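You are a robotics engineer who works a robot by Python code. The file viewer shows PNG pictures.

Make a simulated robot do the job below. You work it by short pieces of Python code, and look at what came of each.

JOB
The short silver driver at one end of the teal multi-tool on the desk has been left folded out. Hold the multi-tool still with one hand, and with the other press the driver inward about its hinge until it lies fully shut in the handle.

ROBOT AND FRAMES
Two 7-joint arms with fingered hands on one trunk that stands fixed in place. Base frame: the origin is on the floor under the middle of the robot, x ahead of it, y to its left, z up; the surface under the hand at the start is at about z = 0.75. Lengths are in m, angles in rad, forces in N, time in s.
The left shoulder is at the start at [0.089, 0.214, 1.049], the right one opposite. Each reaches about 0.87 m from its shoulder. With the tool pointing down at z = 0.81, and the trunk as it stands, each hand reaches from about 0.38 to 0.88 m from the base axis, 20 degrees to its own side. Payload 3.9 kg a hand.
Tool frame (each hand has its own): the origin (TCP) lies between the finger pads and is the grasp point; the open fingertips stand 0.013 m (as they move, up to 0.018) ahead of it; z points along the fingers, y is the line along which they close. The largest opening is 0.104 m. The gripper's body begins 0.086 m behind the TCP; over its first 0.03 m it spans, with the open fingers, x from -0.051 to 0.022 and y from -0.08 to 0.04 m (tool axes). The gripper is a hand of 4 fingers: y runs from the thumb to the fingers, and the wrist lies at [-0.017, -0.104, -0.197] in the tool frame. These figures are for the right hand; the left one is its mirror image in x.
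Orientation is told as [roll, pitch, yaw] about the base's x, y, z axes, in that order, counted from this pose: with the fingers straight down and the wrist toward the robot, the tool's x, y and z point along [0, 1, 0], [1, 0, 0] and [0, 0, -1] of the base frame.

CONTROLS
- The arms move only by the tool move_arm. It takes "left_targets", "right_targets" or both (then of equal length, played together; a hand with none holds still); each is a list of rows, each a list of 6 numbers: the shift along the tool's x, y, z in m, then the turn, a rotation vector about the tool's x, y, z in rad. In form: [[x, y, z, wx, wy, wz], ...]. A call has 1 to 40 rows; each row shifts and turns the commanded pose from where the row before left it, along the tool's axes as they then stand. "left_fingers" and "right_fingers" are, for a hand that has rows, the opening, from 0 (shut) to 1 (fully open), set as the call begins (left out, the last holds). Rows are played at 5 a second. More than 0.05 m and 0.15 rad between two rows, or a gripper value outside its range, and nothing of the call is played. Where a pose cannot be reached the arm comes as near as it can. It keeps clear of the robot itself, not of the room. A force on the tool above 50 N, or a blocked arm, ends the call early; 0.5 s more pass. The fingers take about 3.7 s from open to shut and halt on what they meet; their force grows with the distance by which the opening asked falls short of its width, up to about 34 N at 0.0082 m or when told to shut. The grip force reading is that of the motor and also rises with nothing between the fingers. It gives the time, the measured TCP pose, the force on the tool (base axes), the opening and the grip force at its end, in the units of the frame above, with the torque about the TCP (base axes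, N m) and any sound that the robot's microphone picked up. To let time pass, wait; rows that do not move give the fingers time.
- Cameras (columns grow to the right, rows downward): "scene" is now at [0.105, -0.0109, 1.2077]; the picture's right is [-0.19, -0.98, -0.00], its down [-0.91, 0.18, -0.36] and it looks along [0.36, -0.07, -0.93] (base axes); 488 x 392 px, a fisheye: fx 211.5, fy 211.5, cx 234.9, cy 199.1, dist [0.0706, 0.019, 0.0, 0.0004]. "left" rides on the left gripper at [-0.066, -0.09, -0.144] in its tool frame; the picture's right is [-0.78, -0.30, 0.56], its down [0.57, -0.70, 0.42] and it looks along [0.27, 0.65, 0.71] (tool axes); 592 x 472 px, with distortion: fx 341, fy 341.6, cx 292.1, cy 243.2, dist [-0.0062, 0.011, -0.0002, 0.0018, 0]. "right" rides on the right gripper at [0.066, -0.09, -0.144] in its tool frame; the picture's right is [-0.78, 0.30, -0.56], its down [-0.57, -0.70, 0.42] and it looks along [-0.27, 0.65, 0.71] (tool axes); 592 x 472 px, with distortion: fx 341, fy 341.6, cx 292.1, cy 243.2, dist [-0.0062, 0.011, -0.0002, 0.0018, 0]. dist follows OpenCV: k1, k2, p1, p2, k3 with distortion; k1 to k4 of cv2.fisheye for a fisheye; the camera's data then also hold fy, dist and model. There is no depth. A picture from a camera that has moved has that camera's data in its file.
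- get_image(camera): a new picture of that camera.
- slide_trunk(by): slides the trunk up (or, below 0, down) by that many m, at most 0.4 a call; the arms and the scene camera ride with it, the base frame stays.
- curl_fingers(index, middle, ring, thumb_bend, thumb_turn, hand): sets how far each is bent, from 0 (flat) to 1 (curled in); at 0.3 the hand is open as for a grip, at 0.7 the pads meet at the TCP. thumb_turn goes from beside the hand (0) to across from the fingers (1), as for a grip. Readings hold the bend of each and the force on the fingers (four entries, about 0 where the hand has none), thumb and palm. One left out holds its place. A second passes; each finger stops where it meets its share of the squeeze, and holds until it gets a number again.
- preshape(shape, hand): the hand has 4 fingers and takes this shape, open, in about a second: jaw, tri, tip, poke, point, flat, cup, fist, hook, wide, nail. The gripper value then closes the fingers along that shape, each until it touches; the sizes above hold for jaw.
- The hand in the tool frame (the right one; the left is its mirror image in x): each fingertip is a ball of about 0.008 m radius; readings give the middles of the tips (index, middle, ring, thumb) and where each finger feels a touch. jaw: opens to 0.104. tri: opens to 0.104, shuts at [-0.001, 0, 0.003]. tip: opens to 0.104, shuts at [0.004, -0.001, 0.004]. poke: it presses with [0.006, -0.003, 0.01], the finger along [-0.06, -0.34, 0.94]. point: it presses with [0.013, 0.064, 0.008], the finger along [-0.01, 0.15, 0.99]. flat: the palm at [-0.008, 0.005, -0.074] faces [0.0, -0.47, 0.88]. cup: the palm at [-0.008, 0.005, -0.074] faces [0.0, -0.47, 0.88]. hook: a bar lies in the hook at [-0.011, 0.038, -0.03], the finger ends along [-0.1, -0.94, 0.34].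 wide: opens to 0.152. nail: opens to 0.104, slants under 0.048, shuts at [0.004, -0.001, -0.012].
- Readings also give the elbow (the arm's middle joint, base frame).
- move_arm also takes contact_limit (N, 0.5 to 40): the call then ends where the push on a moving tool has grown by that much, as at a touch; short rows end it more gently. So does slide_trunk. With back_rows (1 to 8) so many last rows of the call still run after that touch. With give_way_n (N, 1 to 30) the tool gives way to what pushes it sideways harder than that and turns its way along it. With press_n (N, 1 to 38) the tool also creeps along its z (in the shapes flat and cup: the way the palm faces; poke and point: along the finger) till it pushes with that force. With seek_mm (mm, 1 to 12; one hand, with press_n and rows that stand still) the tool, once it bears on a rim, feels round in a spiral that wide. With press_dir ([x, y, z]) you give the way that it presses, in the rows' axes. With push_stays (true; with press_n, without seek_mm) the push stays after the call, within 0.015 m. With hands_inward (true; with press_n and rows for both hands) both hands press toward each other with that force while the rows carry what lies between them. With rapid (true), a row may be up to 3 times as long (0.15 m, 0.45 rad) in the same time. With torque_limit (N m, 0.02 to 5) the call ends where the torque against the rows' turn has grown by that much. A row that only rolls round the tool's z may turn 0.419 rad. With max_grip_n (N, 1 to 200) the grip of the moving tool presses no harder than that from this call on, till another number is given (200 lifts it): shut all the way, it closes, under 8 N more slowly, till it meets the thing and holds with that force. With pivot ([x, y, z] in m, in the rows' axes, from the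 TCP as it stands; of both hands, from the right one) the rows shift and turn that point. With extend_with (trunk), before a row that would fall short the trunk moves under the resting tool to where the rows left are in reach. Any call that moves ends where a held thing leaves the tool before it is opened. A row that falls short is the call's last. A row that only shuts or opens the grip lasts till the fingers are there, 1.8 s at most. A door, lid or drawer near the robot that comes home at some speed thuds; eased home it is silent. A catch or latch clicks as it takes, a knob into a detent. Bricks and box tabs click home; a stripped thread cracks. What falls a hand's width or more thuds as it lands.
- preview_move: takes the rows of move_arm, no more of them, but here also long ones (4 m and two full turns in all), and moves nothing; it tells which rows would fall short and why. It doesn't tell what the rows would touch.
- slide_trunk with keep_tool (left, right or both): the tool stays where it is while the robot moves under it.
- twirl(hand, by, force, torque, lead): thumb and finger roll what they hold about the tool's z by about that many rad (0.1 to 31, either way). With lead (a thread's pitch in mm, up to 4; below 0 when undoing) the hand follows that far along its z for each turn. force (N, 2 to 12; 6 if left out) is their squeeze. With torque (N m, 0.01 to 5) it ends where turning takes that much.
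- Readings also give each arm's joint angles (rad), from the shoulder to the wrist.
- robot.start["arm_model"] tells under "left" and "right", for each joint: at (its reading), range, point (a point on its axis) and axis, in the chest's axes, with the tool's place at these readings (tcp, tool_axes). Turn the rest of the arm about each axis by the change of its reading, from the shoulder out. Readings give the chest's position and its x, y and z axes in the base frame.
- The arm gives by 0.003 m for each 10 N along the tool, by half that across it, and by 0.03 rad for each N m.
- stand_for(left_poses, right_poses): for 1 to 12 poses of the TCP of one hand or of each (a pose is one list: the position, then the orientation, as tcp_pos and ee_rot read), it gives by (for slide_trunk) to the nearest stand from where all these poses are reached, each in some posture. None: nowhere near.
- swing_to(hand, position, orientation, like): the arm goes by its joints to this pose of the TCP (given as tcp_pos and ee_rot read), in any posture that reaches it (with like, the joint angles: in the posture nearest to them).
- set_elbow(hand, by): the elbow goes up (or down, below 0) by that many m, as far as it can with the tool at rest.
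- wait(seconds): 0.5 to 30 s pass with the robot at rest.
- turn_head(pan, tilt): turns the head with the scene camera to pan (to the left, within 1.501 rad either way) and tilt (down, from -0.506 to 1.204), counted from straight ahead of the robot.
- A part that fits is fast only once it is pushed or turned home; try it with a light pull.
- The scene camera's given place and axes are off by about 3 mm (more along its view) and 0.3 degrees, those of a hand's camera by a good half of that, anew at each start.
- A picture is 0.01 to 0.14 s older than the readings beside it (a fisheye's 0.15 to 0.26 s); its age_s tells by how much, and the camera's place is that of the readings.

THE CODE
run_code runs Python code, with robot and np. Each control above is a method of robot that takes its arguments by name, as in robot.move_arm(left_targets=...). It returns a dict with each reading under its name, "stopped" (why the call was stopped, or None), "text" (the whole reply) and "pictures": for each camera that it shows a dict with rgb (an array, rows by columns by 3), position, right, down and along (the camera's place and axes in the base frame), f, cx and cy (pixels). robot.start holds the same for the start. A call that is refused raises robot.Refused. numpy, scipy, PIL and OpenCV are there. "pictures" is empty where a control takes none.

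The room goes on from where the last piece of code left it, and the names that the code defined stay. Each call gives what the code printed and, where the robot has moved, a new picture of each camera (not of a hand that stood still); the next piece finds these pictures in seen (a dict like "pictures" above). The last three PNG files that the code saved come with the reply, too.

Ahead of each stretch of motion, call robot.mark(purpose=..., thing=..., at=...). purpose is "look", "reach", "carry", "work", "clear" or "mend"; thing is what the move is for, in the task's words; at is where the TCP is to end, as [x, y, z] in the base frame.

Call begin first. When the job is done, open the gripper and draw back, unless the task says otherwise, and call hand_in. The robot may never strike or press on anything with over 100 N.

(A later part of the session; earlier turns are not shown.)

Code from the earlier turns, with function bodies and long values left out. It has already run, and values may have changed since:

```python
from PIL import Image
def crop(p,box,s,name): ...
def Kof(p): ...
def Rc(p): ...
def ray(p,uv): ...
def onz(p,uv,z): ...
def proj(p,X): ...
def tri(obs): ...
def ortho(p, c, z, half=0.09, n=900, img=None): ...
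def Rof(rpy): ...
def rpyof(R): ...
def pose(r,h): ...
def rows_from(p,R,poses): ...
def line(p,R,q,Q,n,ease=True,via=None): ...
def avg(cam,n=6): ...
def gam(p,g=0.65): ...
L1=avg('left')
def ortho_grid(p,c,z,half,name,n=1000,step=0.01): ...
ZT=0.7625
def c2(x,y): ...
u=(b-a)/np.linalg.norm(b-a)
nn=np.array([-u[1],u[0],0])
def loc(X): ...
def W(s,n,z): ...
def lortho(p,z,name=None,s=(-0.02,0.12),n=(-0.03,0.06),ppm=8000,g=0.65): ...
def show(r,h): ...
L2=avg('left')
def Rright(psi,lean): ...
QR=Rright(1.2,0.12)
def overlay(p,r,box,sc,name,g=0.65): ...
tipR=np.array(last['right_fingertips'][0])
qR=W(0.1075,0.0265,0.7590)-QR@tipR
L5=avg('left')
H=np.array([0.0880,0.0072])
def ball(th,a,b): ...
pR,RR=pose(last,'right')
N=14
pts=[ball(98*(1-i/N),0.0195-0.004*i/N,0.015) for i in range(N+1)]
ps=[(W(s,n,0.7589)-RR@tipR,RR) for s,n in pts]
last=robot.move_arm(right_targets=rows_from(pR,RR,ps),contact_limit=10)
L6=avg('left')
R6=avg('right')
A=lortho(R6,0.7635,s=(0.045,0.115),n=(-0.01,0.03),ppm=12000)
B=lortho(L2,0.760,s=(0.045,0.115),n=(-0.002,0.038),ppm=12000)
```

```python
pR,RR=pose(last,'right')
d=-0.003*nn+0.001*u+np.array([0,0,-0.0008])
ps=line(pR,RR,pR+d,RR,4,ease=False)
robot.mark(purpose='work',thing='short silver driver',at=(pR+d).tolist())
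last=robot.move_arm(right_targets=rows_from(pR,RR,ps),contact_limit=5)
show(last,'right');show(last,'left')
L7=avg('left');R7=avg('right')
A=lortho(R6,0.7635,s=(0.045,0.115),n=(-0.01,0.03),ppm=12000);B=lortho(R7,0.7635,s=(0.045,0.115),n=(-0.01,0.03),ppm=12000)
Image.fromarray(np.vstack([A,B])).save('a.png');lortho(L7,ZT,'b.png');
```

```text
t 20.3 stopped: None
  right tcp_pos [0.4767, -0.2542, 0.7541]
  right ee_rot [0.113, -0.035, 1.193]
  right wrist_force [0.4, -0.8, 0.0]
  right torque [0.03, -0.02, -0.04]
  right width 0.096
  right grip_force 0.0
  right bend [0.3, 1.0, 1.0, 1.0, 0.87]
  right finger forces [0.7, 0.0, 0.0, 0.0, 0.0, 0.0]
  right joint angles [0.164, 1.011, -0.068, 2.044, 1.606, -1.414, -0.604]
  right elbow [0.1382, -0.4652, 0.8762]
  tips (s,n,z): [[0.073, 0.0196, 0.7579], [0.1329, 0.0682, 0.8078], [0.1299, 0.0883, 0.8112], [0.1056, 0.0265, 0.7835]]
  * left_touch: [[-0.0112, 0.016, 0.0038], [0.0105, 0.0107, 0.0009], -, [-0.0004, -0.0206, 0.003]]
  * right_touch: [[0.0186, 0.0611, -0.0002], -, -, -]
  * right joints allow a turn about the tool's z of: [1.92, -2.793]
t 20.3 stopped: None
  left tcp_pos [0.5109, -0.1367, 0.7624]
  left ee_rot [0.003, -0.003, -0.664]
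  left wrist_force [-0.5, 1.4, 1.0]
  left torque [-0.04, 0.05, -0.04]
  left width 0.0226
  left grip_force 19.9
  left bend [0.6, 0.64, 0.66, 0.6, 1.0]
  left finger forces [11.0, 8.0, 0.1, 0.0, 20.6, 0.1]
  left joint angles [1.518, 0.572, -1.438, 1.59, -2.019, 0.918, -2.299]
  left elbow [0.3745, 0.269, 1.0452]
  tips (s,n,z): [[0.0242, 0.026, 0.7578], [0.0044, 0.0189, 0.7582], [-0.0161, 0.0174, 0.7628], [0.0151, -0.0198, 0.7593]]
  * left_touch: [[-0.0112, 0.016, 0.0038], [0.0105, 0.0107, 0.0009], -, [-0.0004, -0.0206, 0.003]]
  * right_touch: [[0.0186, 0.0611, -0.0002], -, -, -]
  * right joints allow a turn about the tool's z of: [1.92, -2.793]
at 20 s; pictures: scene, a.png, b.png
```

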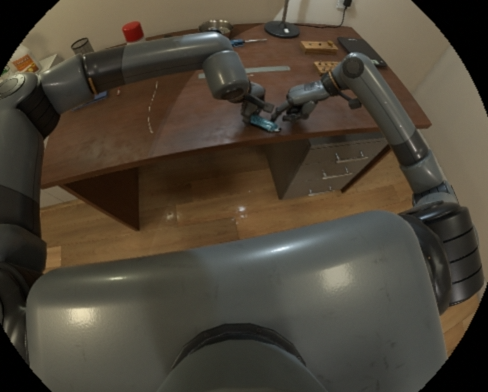

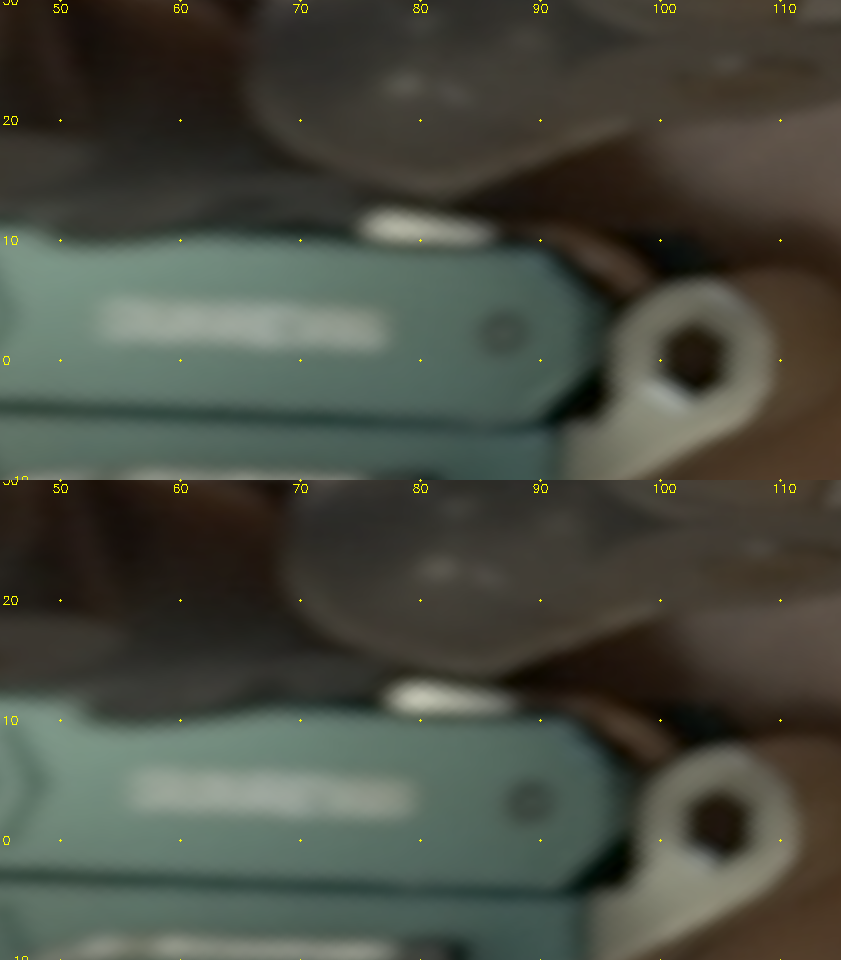

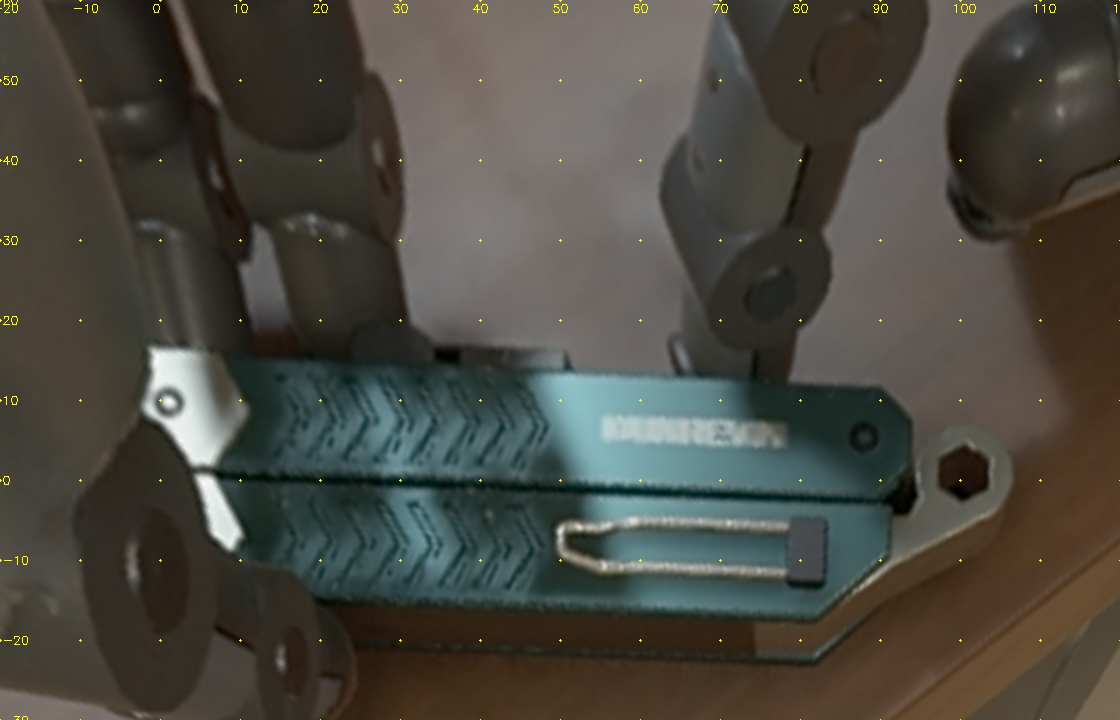

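```python
pR,RR=pose(last,'right')
d=-0.0022*nn+np.array([0,0,0.0003])
ps=line(pR,RR,pR+d,RR,3,ease=False)
robot.mark(purpose='work',thing='short silver driver',at=(pR+d).tolist())
last=robot.move_arm(right_targets=rows_from(pR,RR,ps),contact_limit=5)
show(last,'right');show(last,'left')
L8=avg('left');R8=avg('right')
A=lortho(R7,0.7635,s=(0.045,0.115),n=(-0.01,0.03),ppm=12000);B=lortho(R8,0.7635,s=(0.045,0.115),n=(-0.01,0.03),ppm=12000)
Image.fromarray(np.vstack([A,B])).save('a.png');lortho(L8,ZT,'b.png');
```

```text
t 21.4 stopped: None
  right tcp_pos [0.4754, -0.2536, 0.7544]
  right ee_rot [0.113, -0.036, 1.196]
  right wrist_force [1.4, -0.6, 0.7]
  right torque [0.02, -0.01, -0.09]
  right width 0.0
  right grip_force 0.1
  right bend [0.29, 1.0, 1.0, 1.0, 0.87]
  right finger forces [1.3, 0.0, 0.0, 0.0, 0.0, 0.0]
  right joint angles [0.159, 1.011, -0.066, 2.047, 1.606, -1.414, -0.604]
  right elbow [0.1372, -0.466, 0.8744]
  tips (s,n,z): [[0.0722, 0.0174, 0.7585], [0.1332, 0.0669, 0.808], [0.1302, 0.0869, 0.8115], [0.1061, 0.025, 0.7838]]
  * left_touch: [[-0.0118, 0.0157, 0.0045], [0.0109, 0.0105, 0.0022], -, [-0.001, -0.0196, 0.0028]]
  * right_touch: [[0.0192, 0.0629, 0.0004], -, -, -]
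  * right joints allow a turn about the tool's z of: [1.92, -2.793]
t 21.4 stopped: None
  left tcp_pos [0.5109, -0.1369, 0.7624]
  left ee_rot [0.003, -0.003, -0.664]
  left wrist_force [-1.2, -0.8, 0.5]
  left torque [-0.02, 0.07, -0.09]
  left width 0.0231
  left grip_force 17.3
  left bend [0.6, 0.64, 0.66, 0.6, 1.0]
  left finger forces [7.7, 7.0, 0.0, 0.0, 16.8, 0.0]
  left joint angles [1.518, 0.572, -1.438, 1.59, -2.019, 0.918, -2.297]
  left elbow [0.3745, 0.269, 1.0452]
  tips (s,n,z): [[0.0236, 0.025, 0.7585], [0.0046, 0.019, 0.7582], [-0.0159, 0.0176, 0.7628], [0.0148, -0.0204, 0.7592]]
  * left_touch: [[-0.0118, 0.0157, 0.0045], [0.0109, 0.0105, 0.0022], -, [-0.001, -0.0196, 0.0028]]
  * right_touch: [[0.0192, 0.0629, 0.0004], -, -, -]
  * right joints allow a turn about the tool's z of: [1.92, -2.793]
at 21 s; pictures: scene, right, a.png, b.png
```

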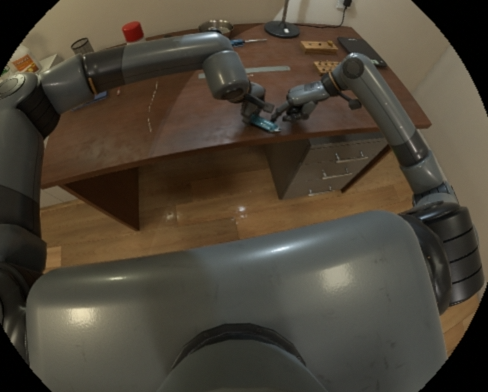

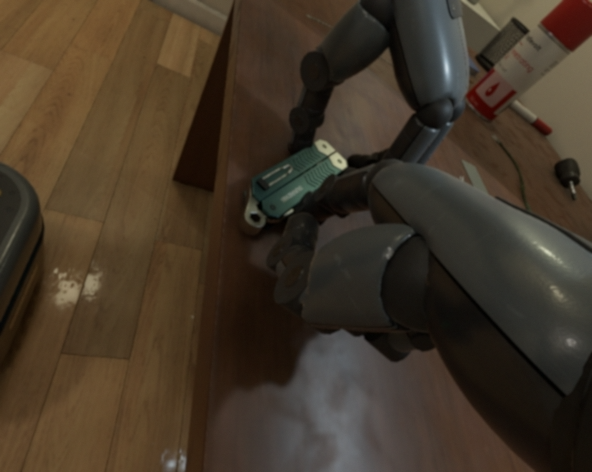

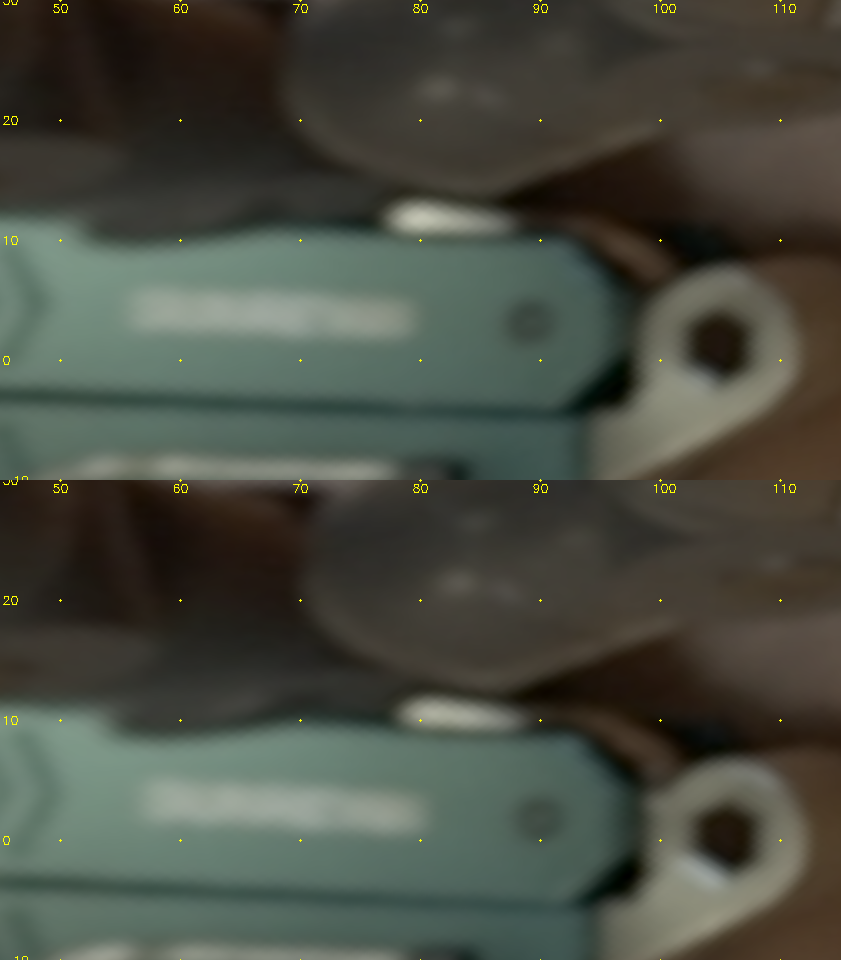

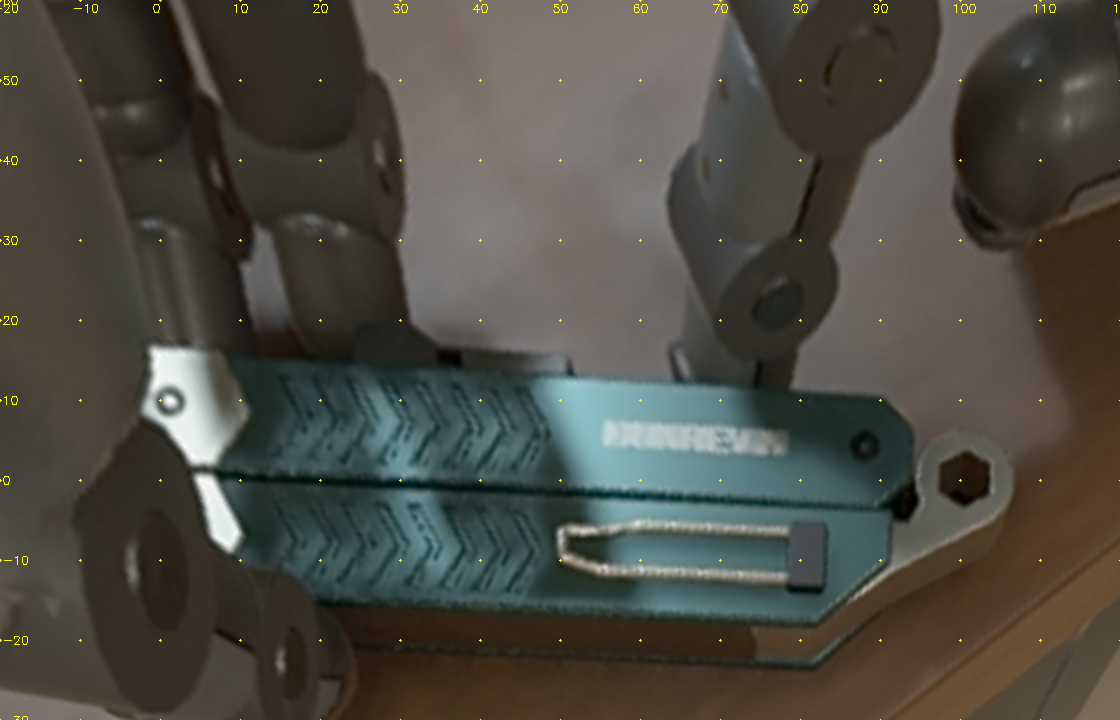

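```python
pR,RR=pose(last,'right')
qR=W(0.078,0.055,0.80)-RR@tipR
ps=line(pR,RR,qR,RR,6,via=pR+0.025*nn+[0,0,0.006])
robot.mark(purpose='clear',thing='short silver driver',at=qR.tolist())
last=robot.move_arm(right_targets=rows_from(pR,RR,ps))
show(last,'right');show(last,'left')
L9=avg('left');R9=avg('right')
lortho(R9,0.7635,'a.png');lortho(L9,ZT,'b.png');
c=proj(R9,W(0.06,0.005,0.76))[0].astype(int);crop(gam(R9),(c[0]-60,c[1]-55,c[0]+60,c[1]+55),8,'c.png')
```

```text
t 23.1 stopped: None
  right tcp_pos [0.5001, -0.2812, 0.7964]
  right ee_rot [0.115, -0.034, 1.196]
  right wrist_force [-0.6, -1.0, 0.3]
  right torque [0.0, 0.02, 0.02]
  right width 0.0
  right grip_force 0.1
  right bend [0.29, 1.0, 1.0, 1.0, 0.87]
  right finger forces [0.0, 0.0, 0.1, 0.0, 0.1, 0.0]
  right joint angles [0.274, 1.044, -0.026, 1.939, 1.688, -1.506, -0.623]
  right elbow [0.1632, -0.4698, 0.8937]
  tips (s,n,z): [[0.0788, 0.0538, 0.8004], [0.1397, 0.1034, 0.85], [0.1367, 0.1235, 0.8534], [0.1126, 0.0615, 0.8258]]
  * left_touch: [[-0.0113, 0.0161, 0.0039], [0.0111, 0.0102, 0.002], -, [-0.001, -0.0197, 0.0034]]
  * right joints allow a turn about the tool's z of: [3.142, -2.618]
t 23.1 stopped: None
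  left tcp_pos [0.511, -0.1368, 0.7624]
  left ee_rot [0.005, -0.003, -0.664]
  left wrist_force [-0.3, 0.4, -0.1]
  left torque [-0.02, 0.06, -0.02]
  left width 0.0231
  left grip_force 14.8
  left bend [0.6, 0.65, 0.66, 0.6, 1.0]
  left finger forces [8.5, 6.6, 0.0, 0.0, 16.2, 0.1]
  left joint angles [1.518, 0.572, -1.438, 1.588, -2.019, 0.918, -2.297]
  left elbow [0.3745, 0.269, 1.0452]
  tips (s,n,z): [[0.0241, 0.0256, 0.7589], [0.0044, 0.019, 0.7582], [-0.0161, 0.0176, 0.7629], [0.0147, -0.0204, 0.7592]]
  * left_touch: [[-0.0113, 0.0161, 0.0039], [0.0111, 0.0102, 0.002], -, [-0.001, -0.0197, 0.0034]]
  * right joints allow a turn about the tool's z of: [3.142, -2.618]
at 23 s; pictures: scene, right, a.png, b.png, c.png
```

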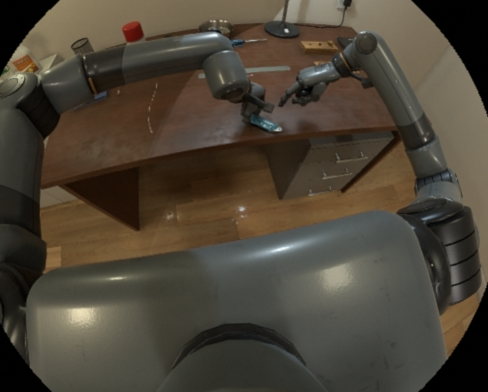

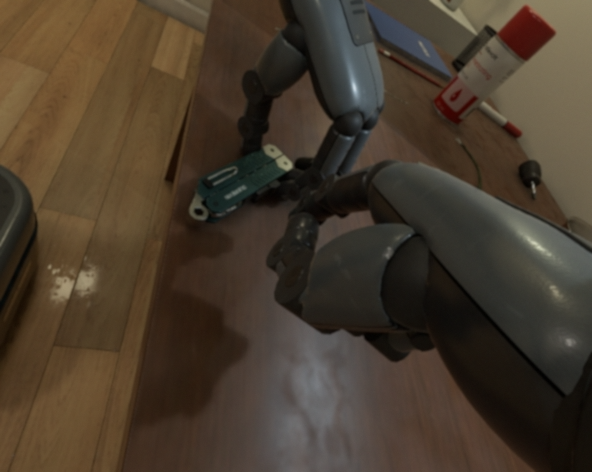

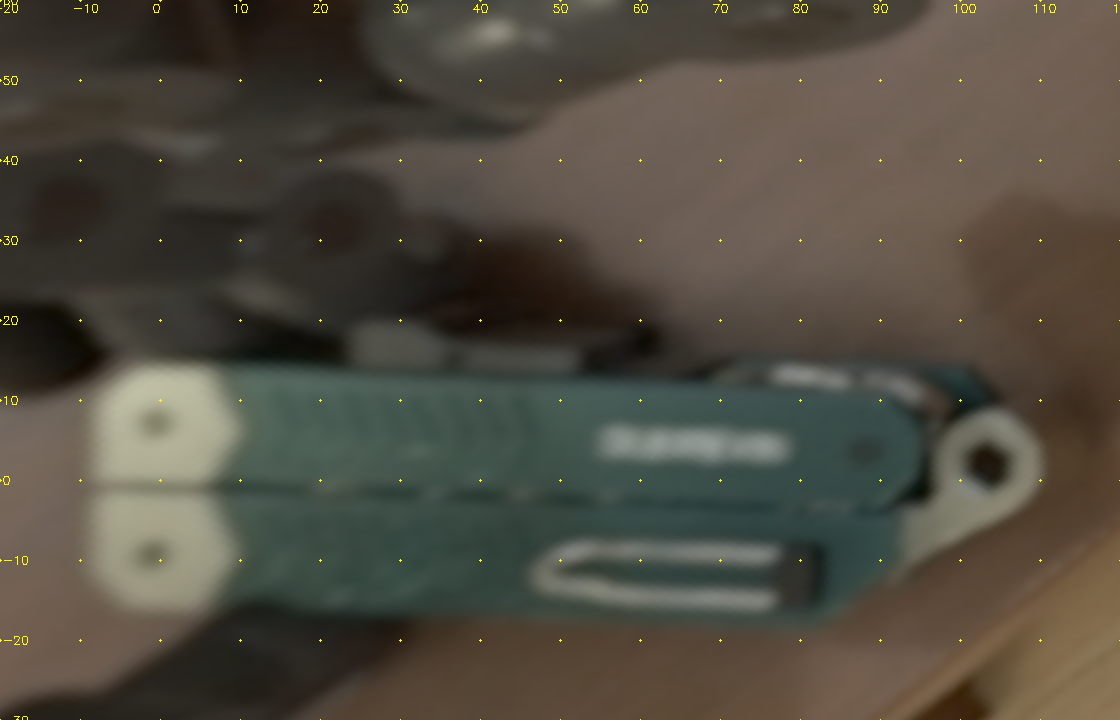

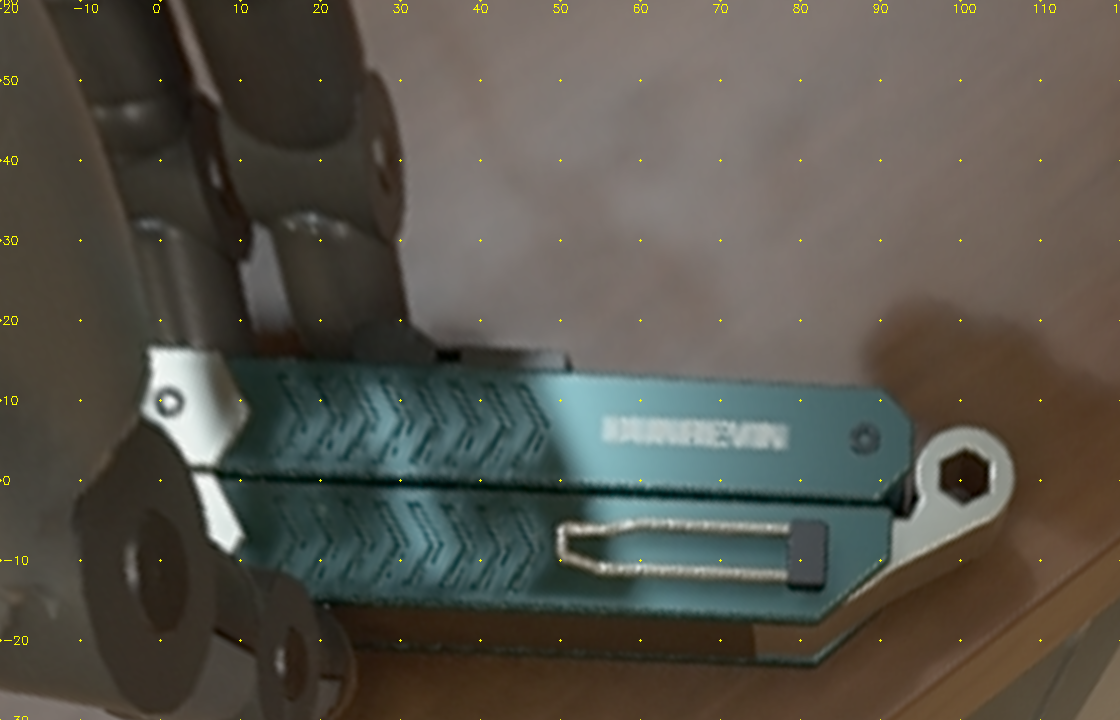

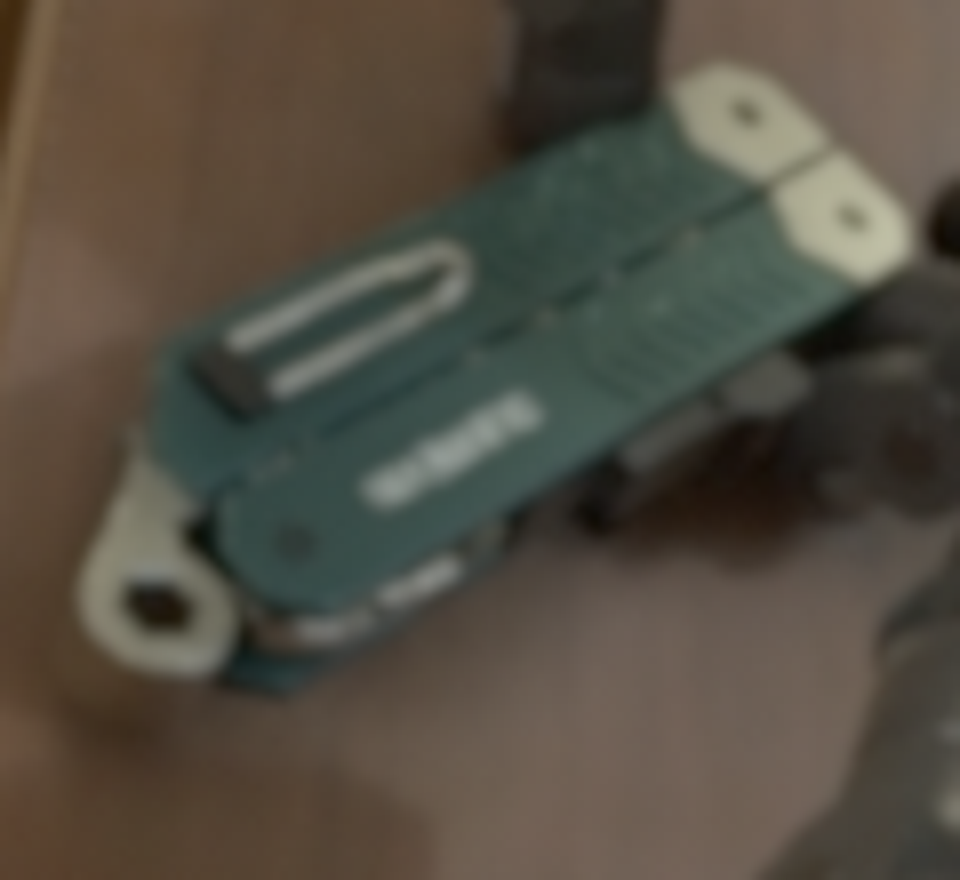

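```python
pL,RL=pose(last,'left');pR,RR=pose(last,'right')
qL=pL+np.array([-0.01,0.05,0.14]); qR=pR+np.array([-0.02,-0.08,0.11])
rl=rows_from(pL,RL,line(pL,RL,qL,RL,9,via=pL+[0,0,0.10])); rr=rows_from(pR,RR,line(pR,RR,qR,RR,9))
t=robot.preview_move(left_targets=rl,right_targets=rr)['text'];print(t)
robot.mark(purpose='clear',thing='teal multi-tool',at=qL.tolist())
last=robot.move_arm(left_targets=[[0,0,0,0,0,0]],left_fingers=0.58)
show(last,'left')
if t.startswith('every row') and last['left_width']>0.048 and max(last['left_finger forces'])<0.6:
    last=robot.move_arm(left_targets=rl,right_targets=rr,left_fingers=1.0)
    show(last,'left');show(last,'right')
LA=avg('left');RA=avg('right')
Image.fromarray(np.vstack([lortho(p,ZT,n=(-0.025,0.035),ppm=6000) for p in (L1,LA,RA)])).save('a.png')
```

```text
every row is in reach
left fingertips at the last pose, as now bent (base frame): [[0.512, -0.106, 0.899], [0.52, -0.086, 0.899], [0.531, -0.069, 0.903], [0.482, -0.071, 0.9]]
right fingertips at the last pose, as now bent (base frame): [[0.491, -0.297, 0.911], [0.493, -0.375, 0.962], [0.51, -0.385, 0.965], [0.476, -0.328, 0.937]]
t 24.8 stopped: None
  left tcp_pos [0.511, -0.1369, 0.7623]
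  left ee_rot [0.006, -0.003, -0.661]
  left wrist_force [-0.4, 0.2, 1.0]
  left torque [0.04, -0.01, -0.02]
  left width 0.0612
  left grip_force 0.1
  left bend [0.46, 0.47, 0.47, 0.46, 0.99]
  left finger forces [0.0, 0.4, 0.0, 0.1, 0.2, 0.0]
  left joint angles [1.52, 0.572, -1.438, 1.59, -2.023, 0.918, -2.293]
  left elbow [0.3745, 0.269, 1.0452]
  tips (s,n,z): [[0.0252, 0.0423, 0.7595], [0.004, 0.0429, 0.7589], [-0.0177, 0.0434, 0.7621], [0.0165, -0.0337, 0.7594]]
  * left_touch: [-, [0.0066, 0.0373, 0.0132], -, -]
  * left joints allow a turn about the tool's z of: [0.349, -2.094]
t 27.0 stopped: None
  left tcp_pos [0.5, -0.087, 0.9038]
  left ee_rot [0.006, -0.003, -0.661]
  left wrist_force [-0.9, 0.2, 0.6]
  left torque [-0.01, 0.02, 0.01]
  left width 0.096
  left grip_force 0.1
  left bend [0.33, 0.3, 0.3, 0.34, 0.97]
  left finger forces [0.0, 0.1, 0.1, 0.0, 0.1, 0.0]
  left joint angles [1.651, 0.833, -1.272, 1.758, -1.751, 1.086, -2.435]
  left elbow [0.3519, 0.3216, 1.1066]
  tips (s,n,z): [[-0.0059, 0.0193, 0.9001], [-0.0283, 0.0246, 0.8999], [-0.0532, 0.0252, 0.9038], [-0.0173, -0.0944, 0.9026]]
  * left joints allow a turn about the tool's z of: [0.349, -2.618]
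  * right joints allow a turn about the tool's z of: [3.84, -1.047]
t 27.0 stopped: None
  right tcp_pos [0.4788, -0.3608, 0.9079]
  right ee_rot [0.115, -0.037, 1.197]
  right wrist_force [-0.4, -0.6, -0.3]
  right torque [0.02, 0.03, -0.02]
  right width 0.0
  right grip_force 0.1
  right bend [0.29, 1.0, 1.0, 1.0, 0.87]
  right finger forces [0.1, 0.1, 0.0, 0.0, 0.0, 0.0]
  right joint angles [0.316, 1.208, 0.223, 1.826, 1.93, -1.731, -0.639]
  right elbow [0.1608, -0.492, 0.9469]
  tips (s,n,z): [[0.1548, 0.0858, 0.9121], [0.2158, 0.1355, 0.9615], [0.2127, 0.1555, 0.9649], [0.1886, 0.0935, 0.9374]]
  * left joints allow a turn about the tool's z of: [0.349, -2.618]
  * right joints allow a turn about the tool's z of: [3.84, -1.047]
at 28 s; pictures: scene, right, left, a.png
```

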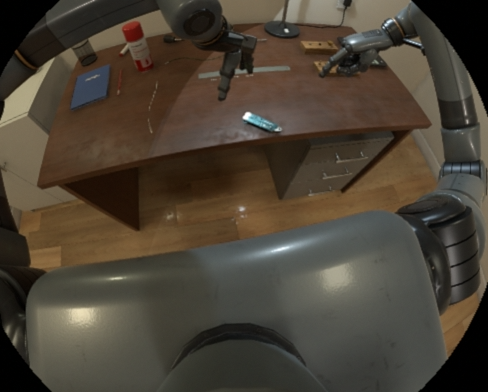

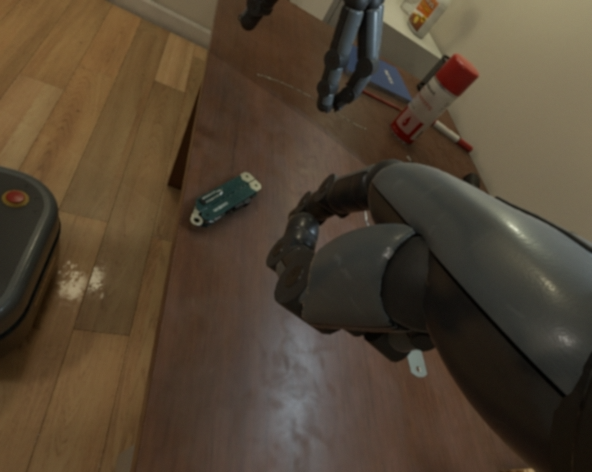

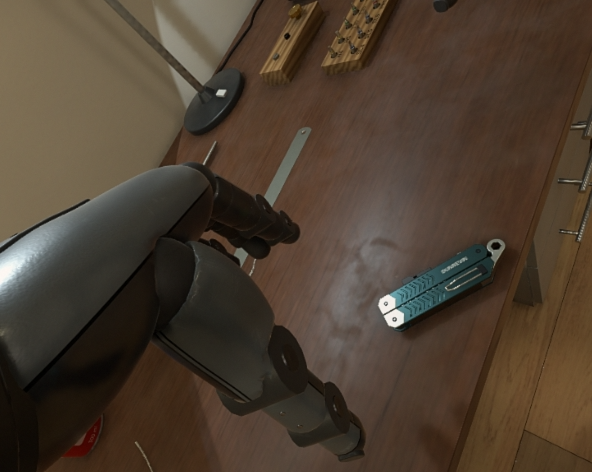

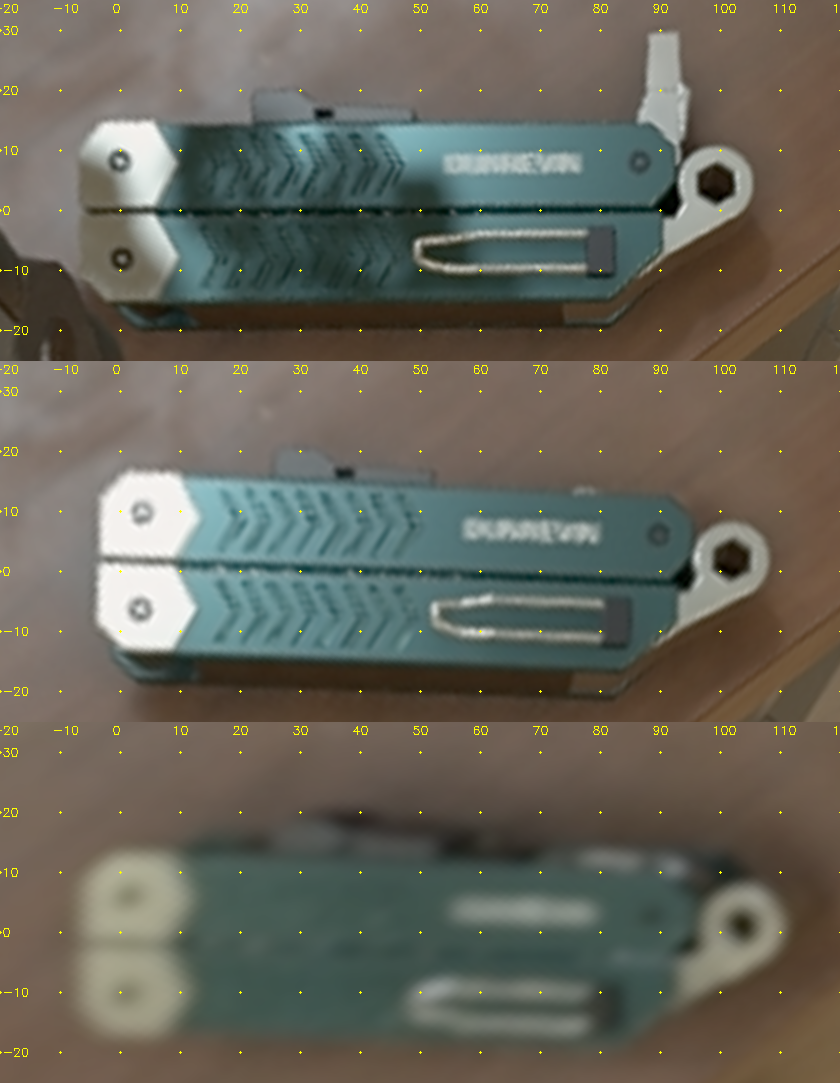

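```python
robot.mark(purpose='clear',thing='short silver driver',at=[float(v) for v in last['right_tcp_pos']])
last=robot.preshape(shape='jaw',hand='right')
print(last['right_width'],last['left_width'],last['stopped'])
LB=avg('left',10);RB=avg('right',10)
Image.fromarray(np.vstack([lortho(p,ZT,s=(0.045,0.115),n=(-0.002,0.032),ppm=11000) for p in (L1,LB,RB)])).save('a.png')
```

```text
0.0955 0.096 None
at 30 s; pictures: scene, right, a.png
```

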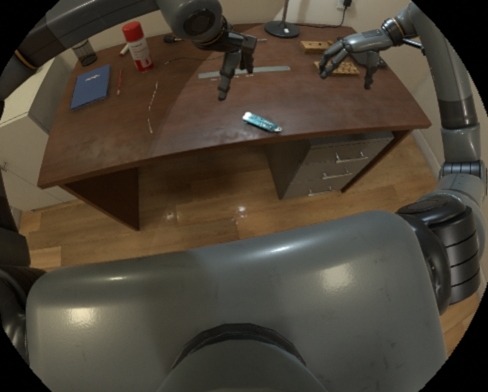

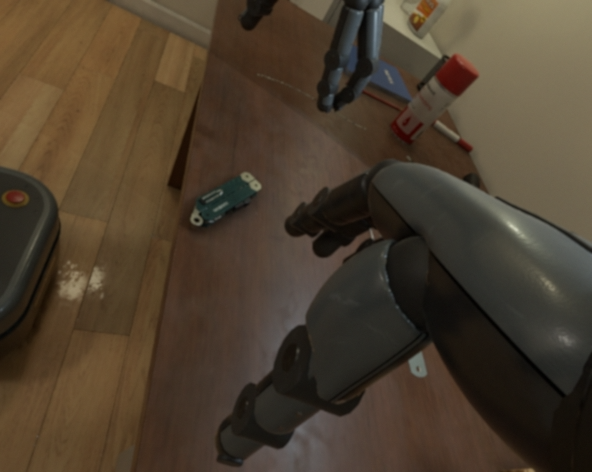

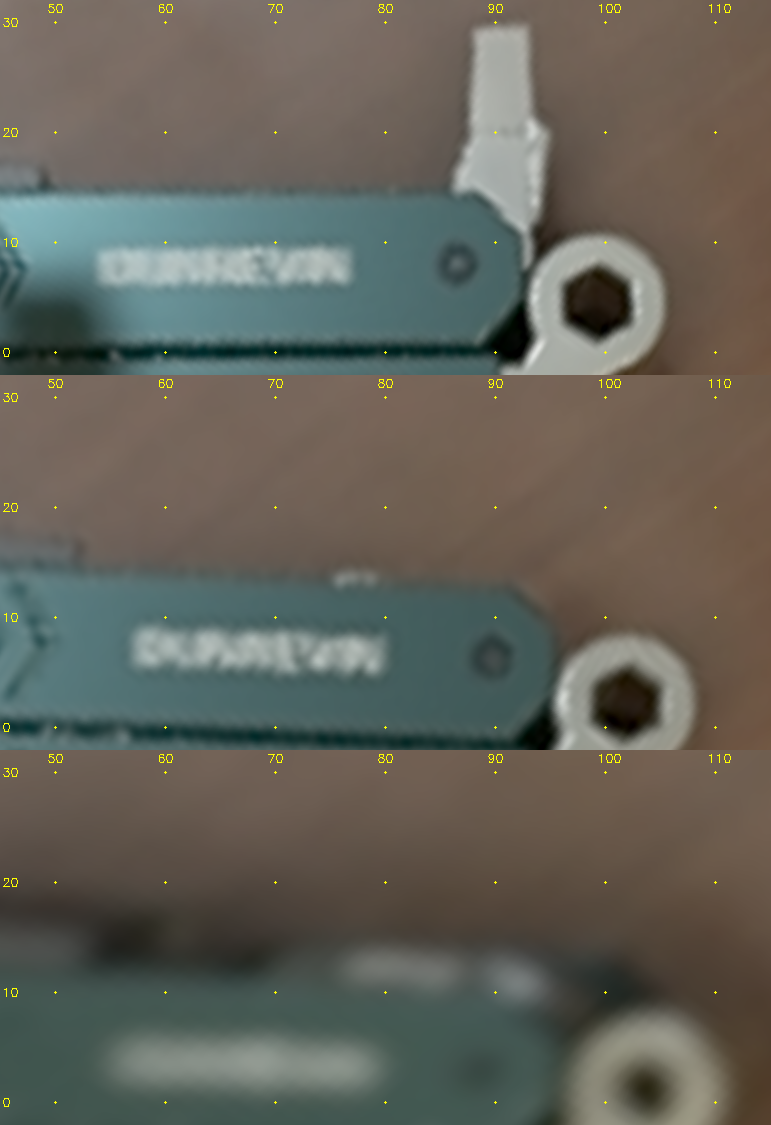

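Request:
hand_in()

```text
Handed in.
```

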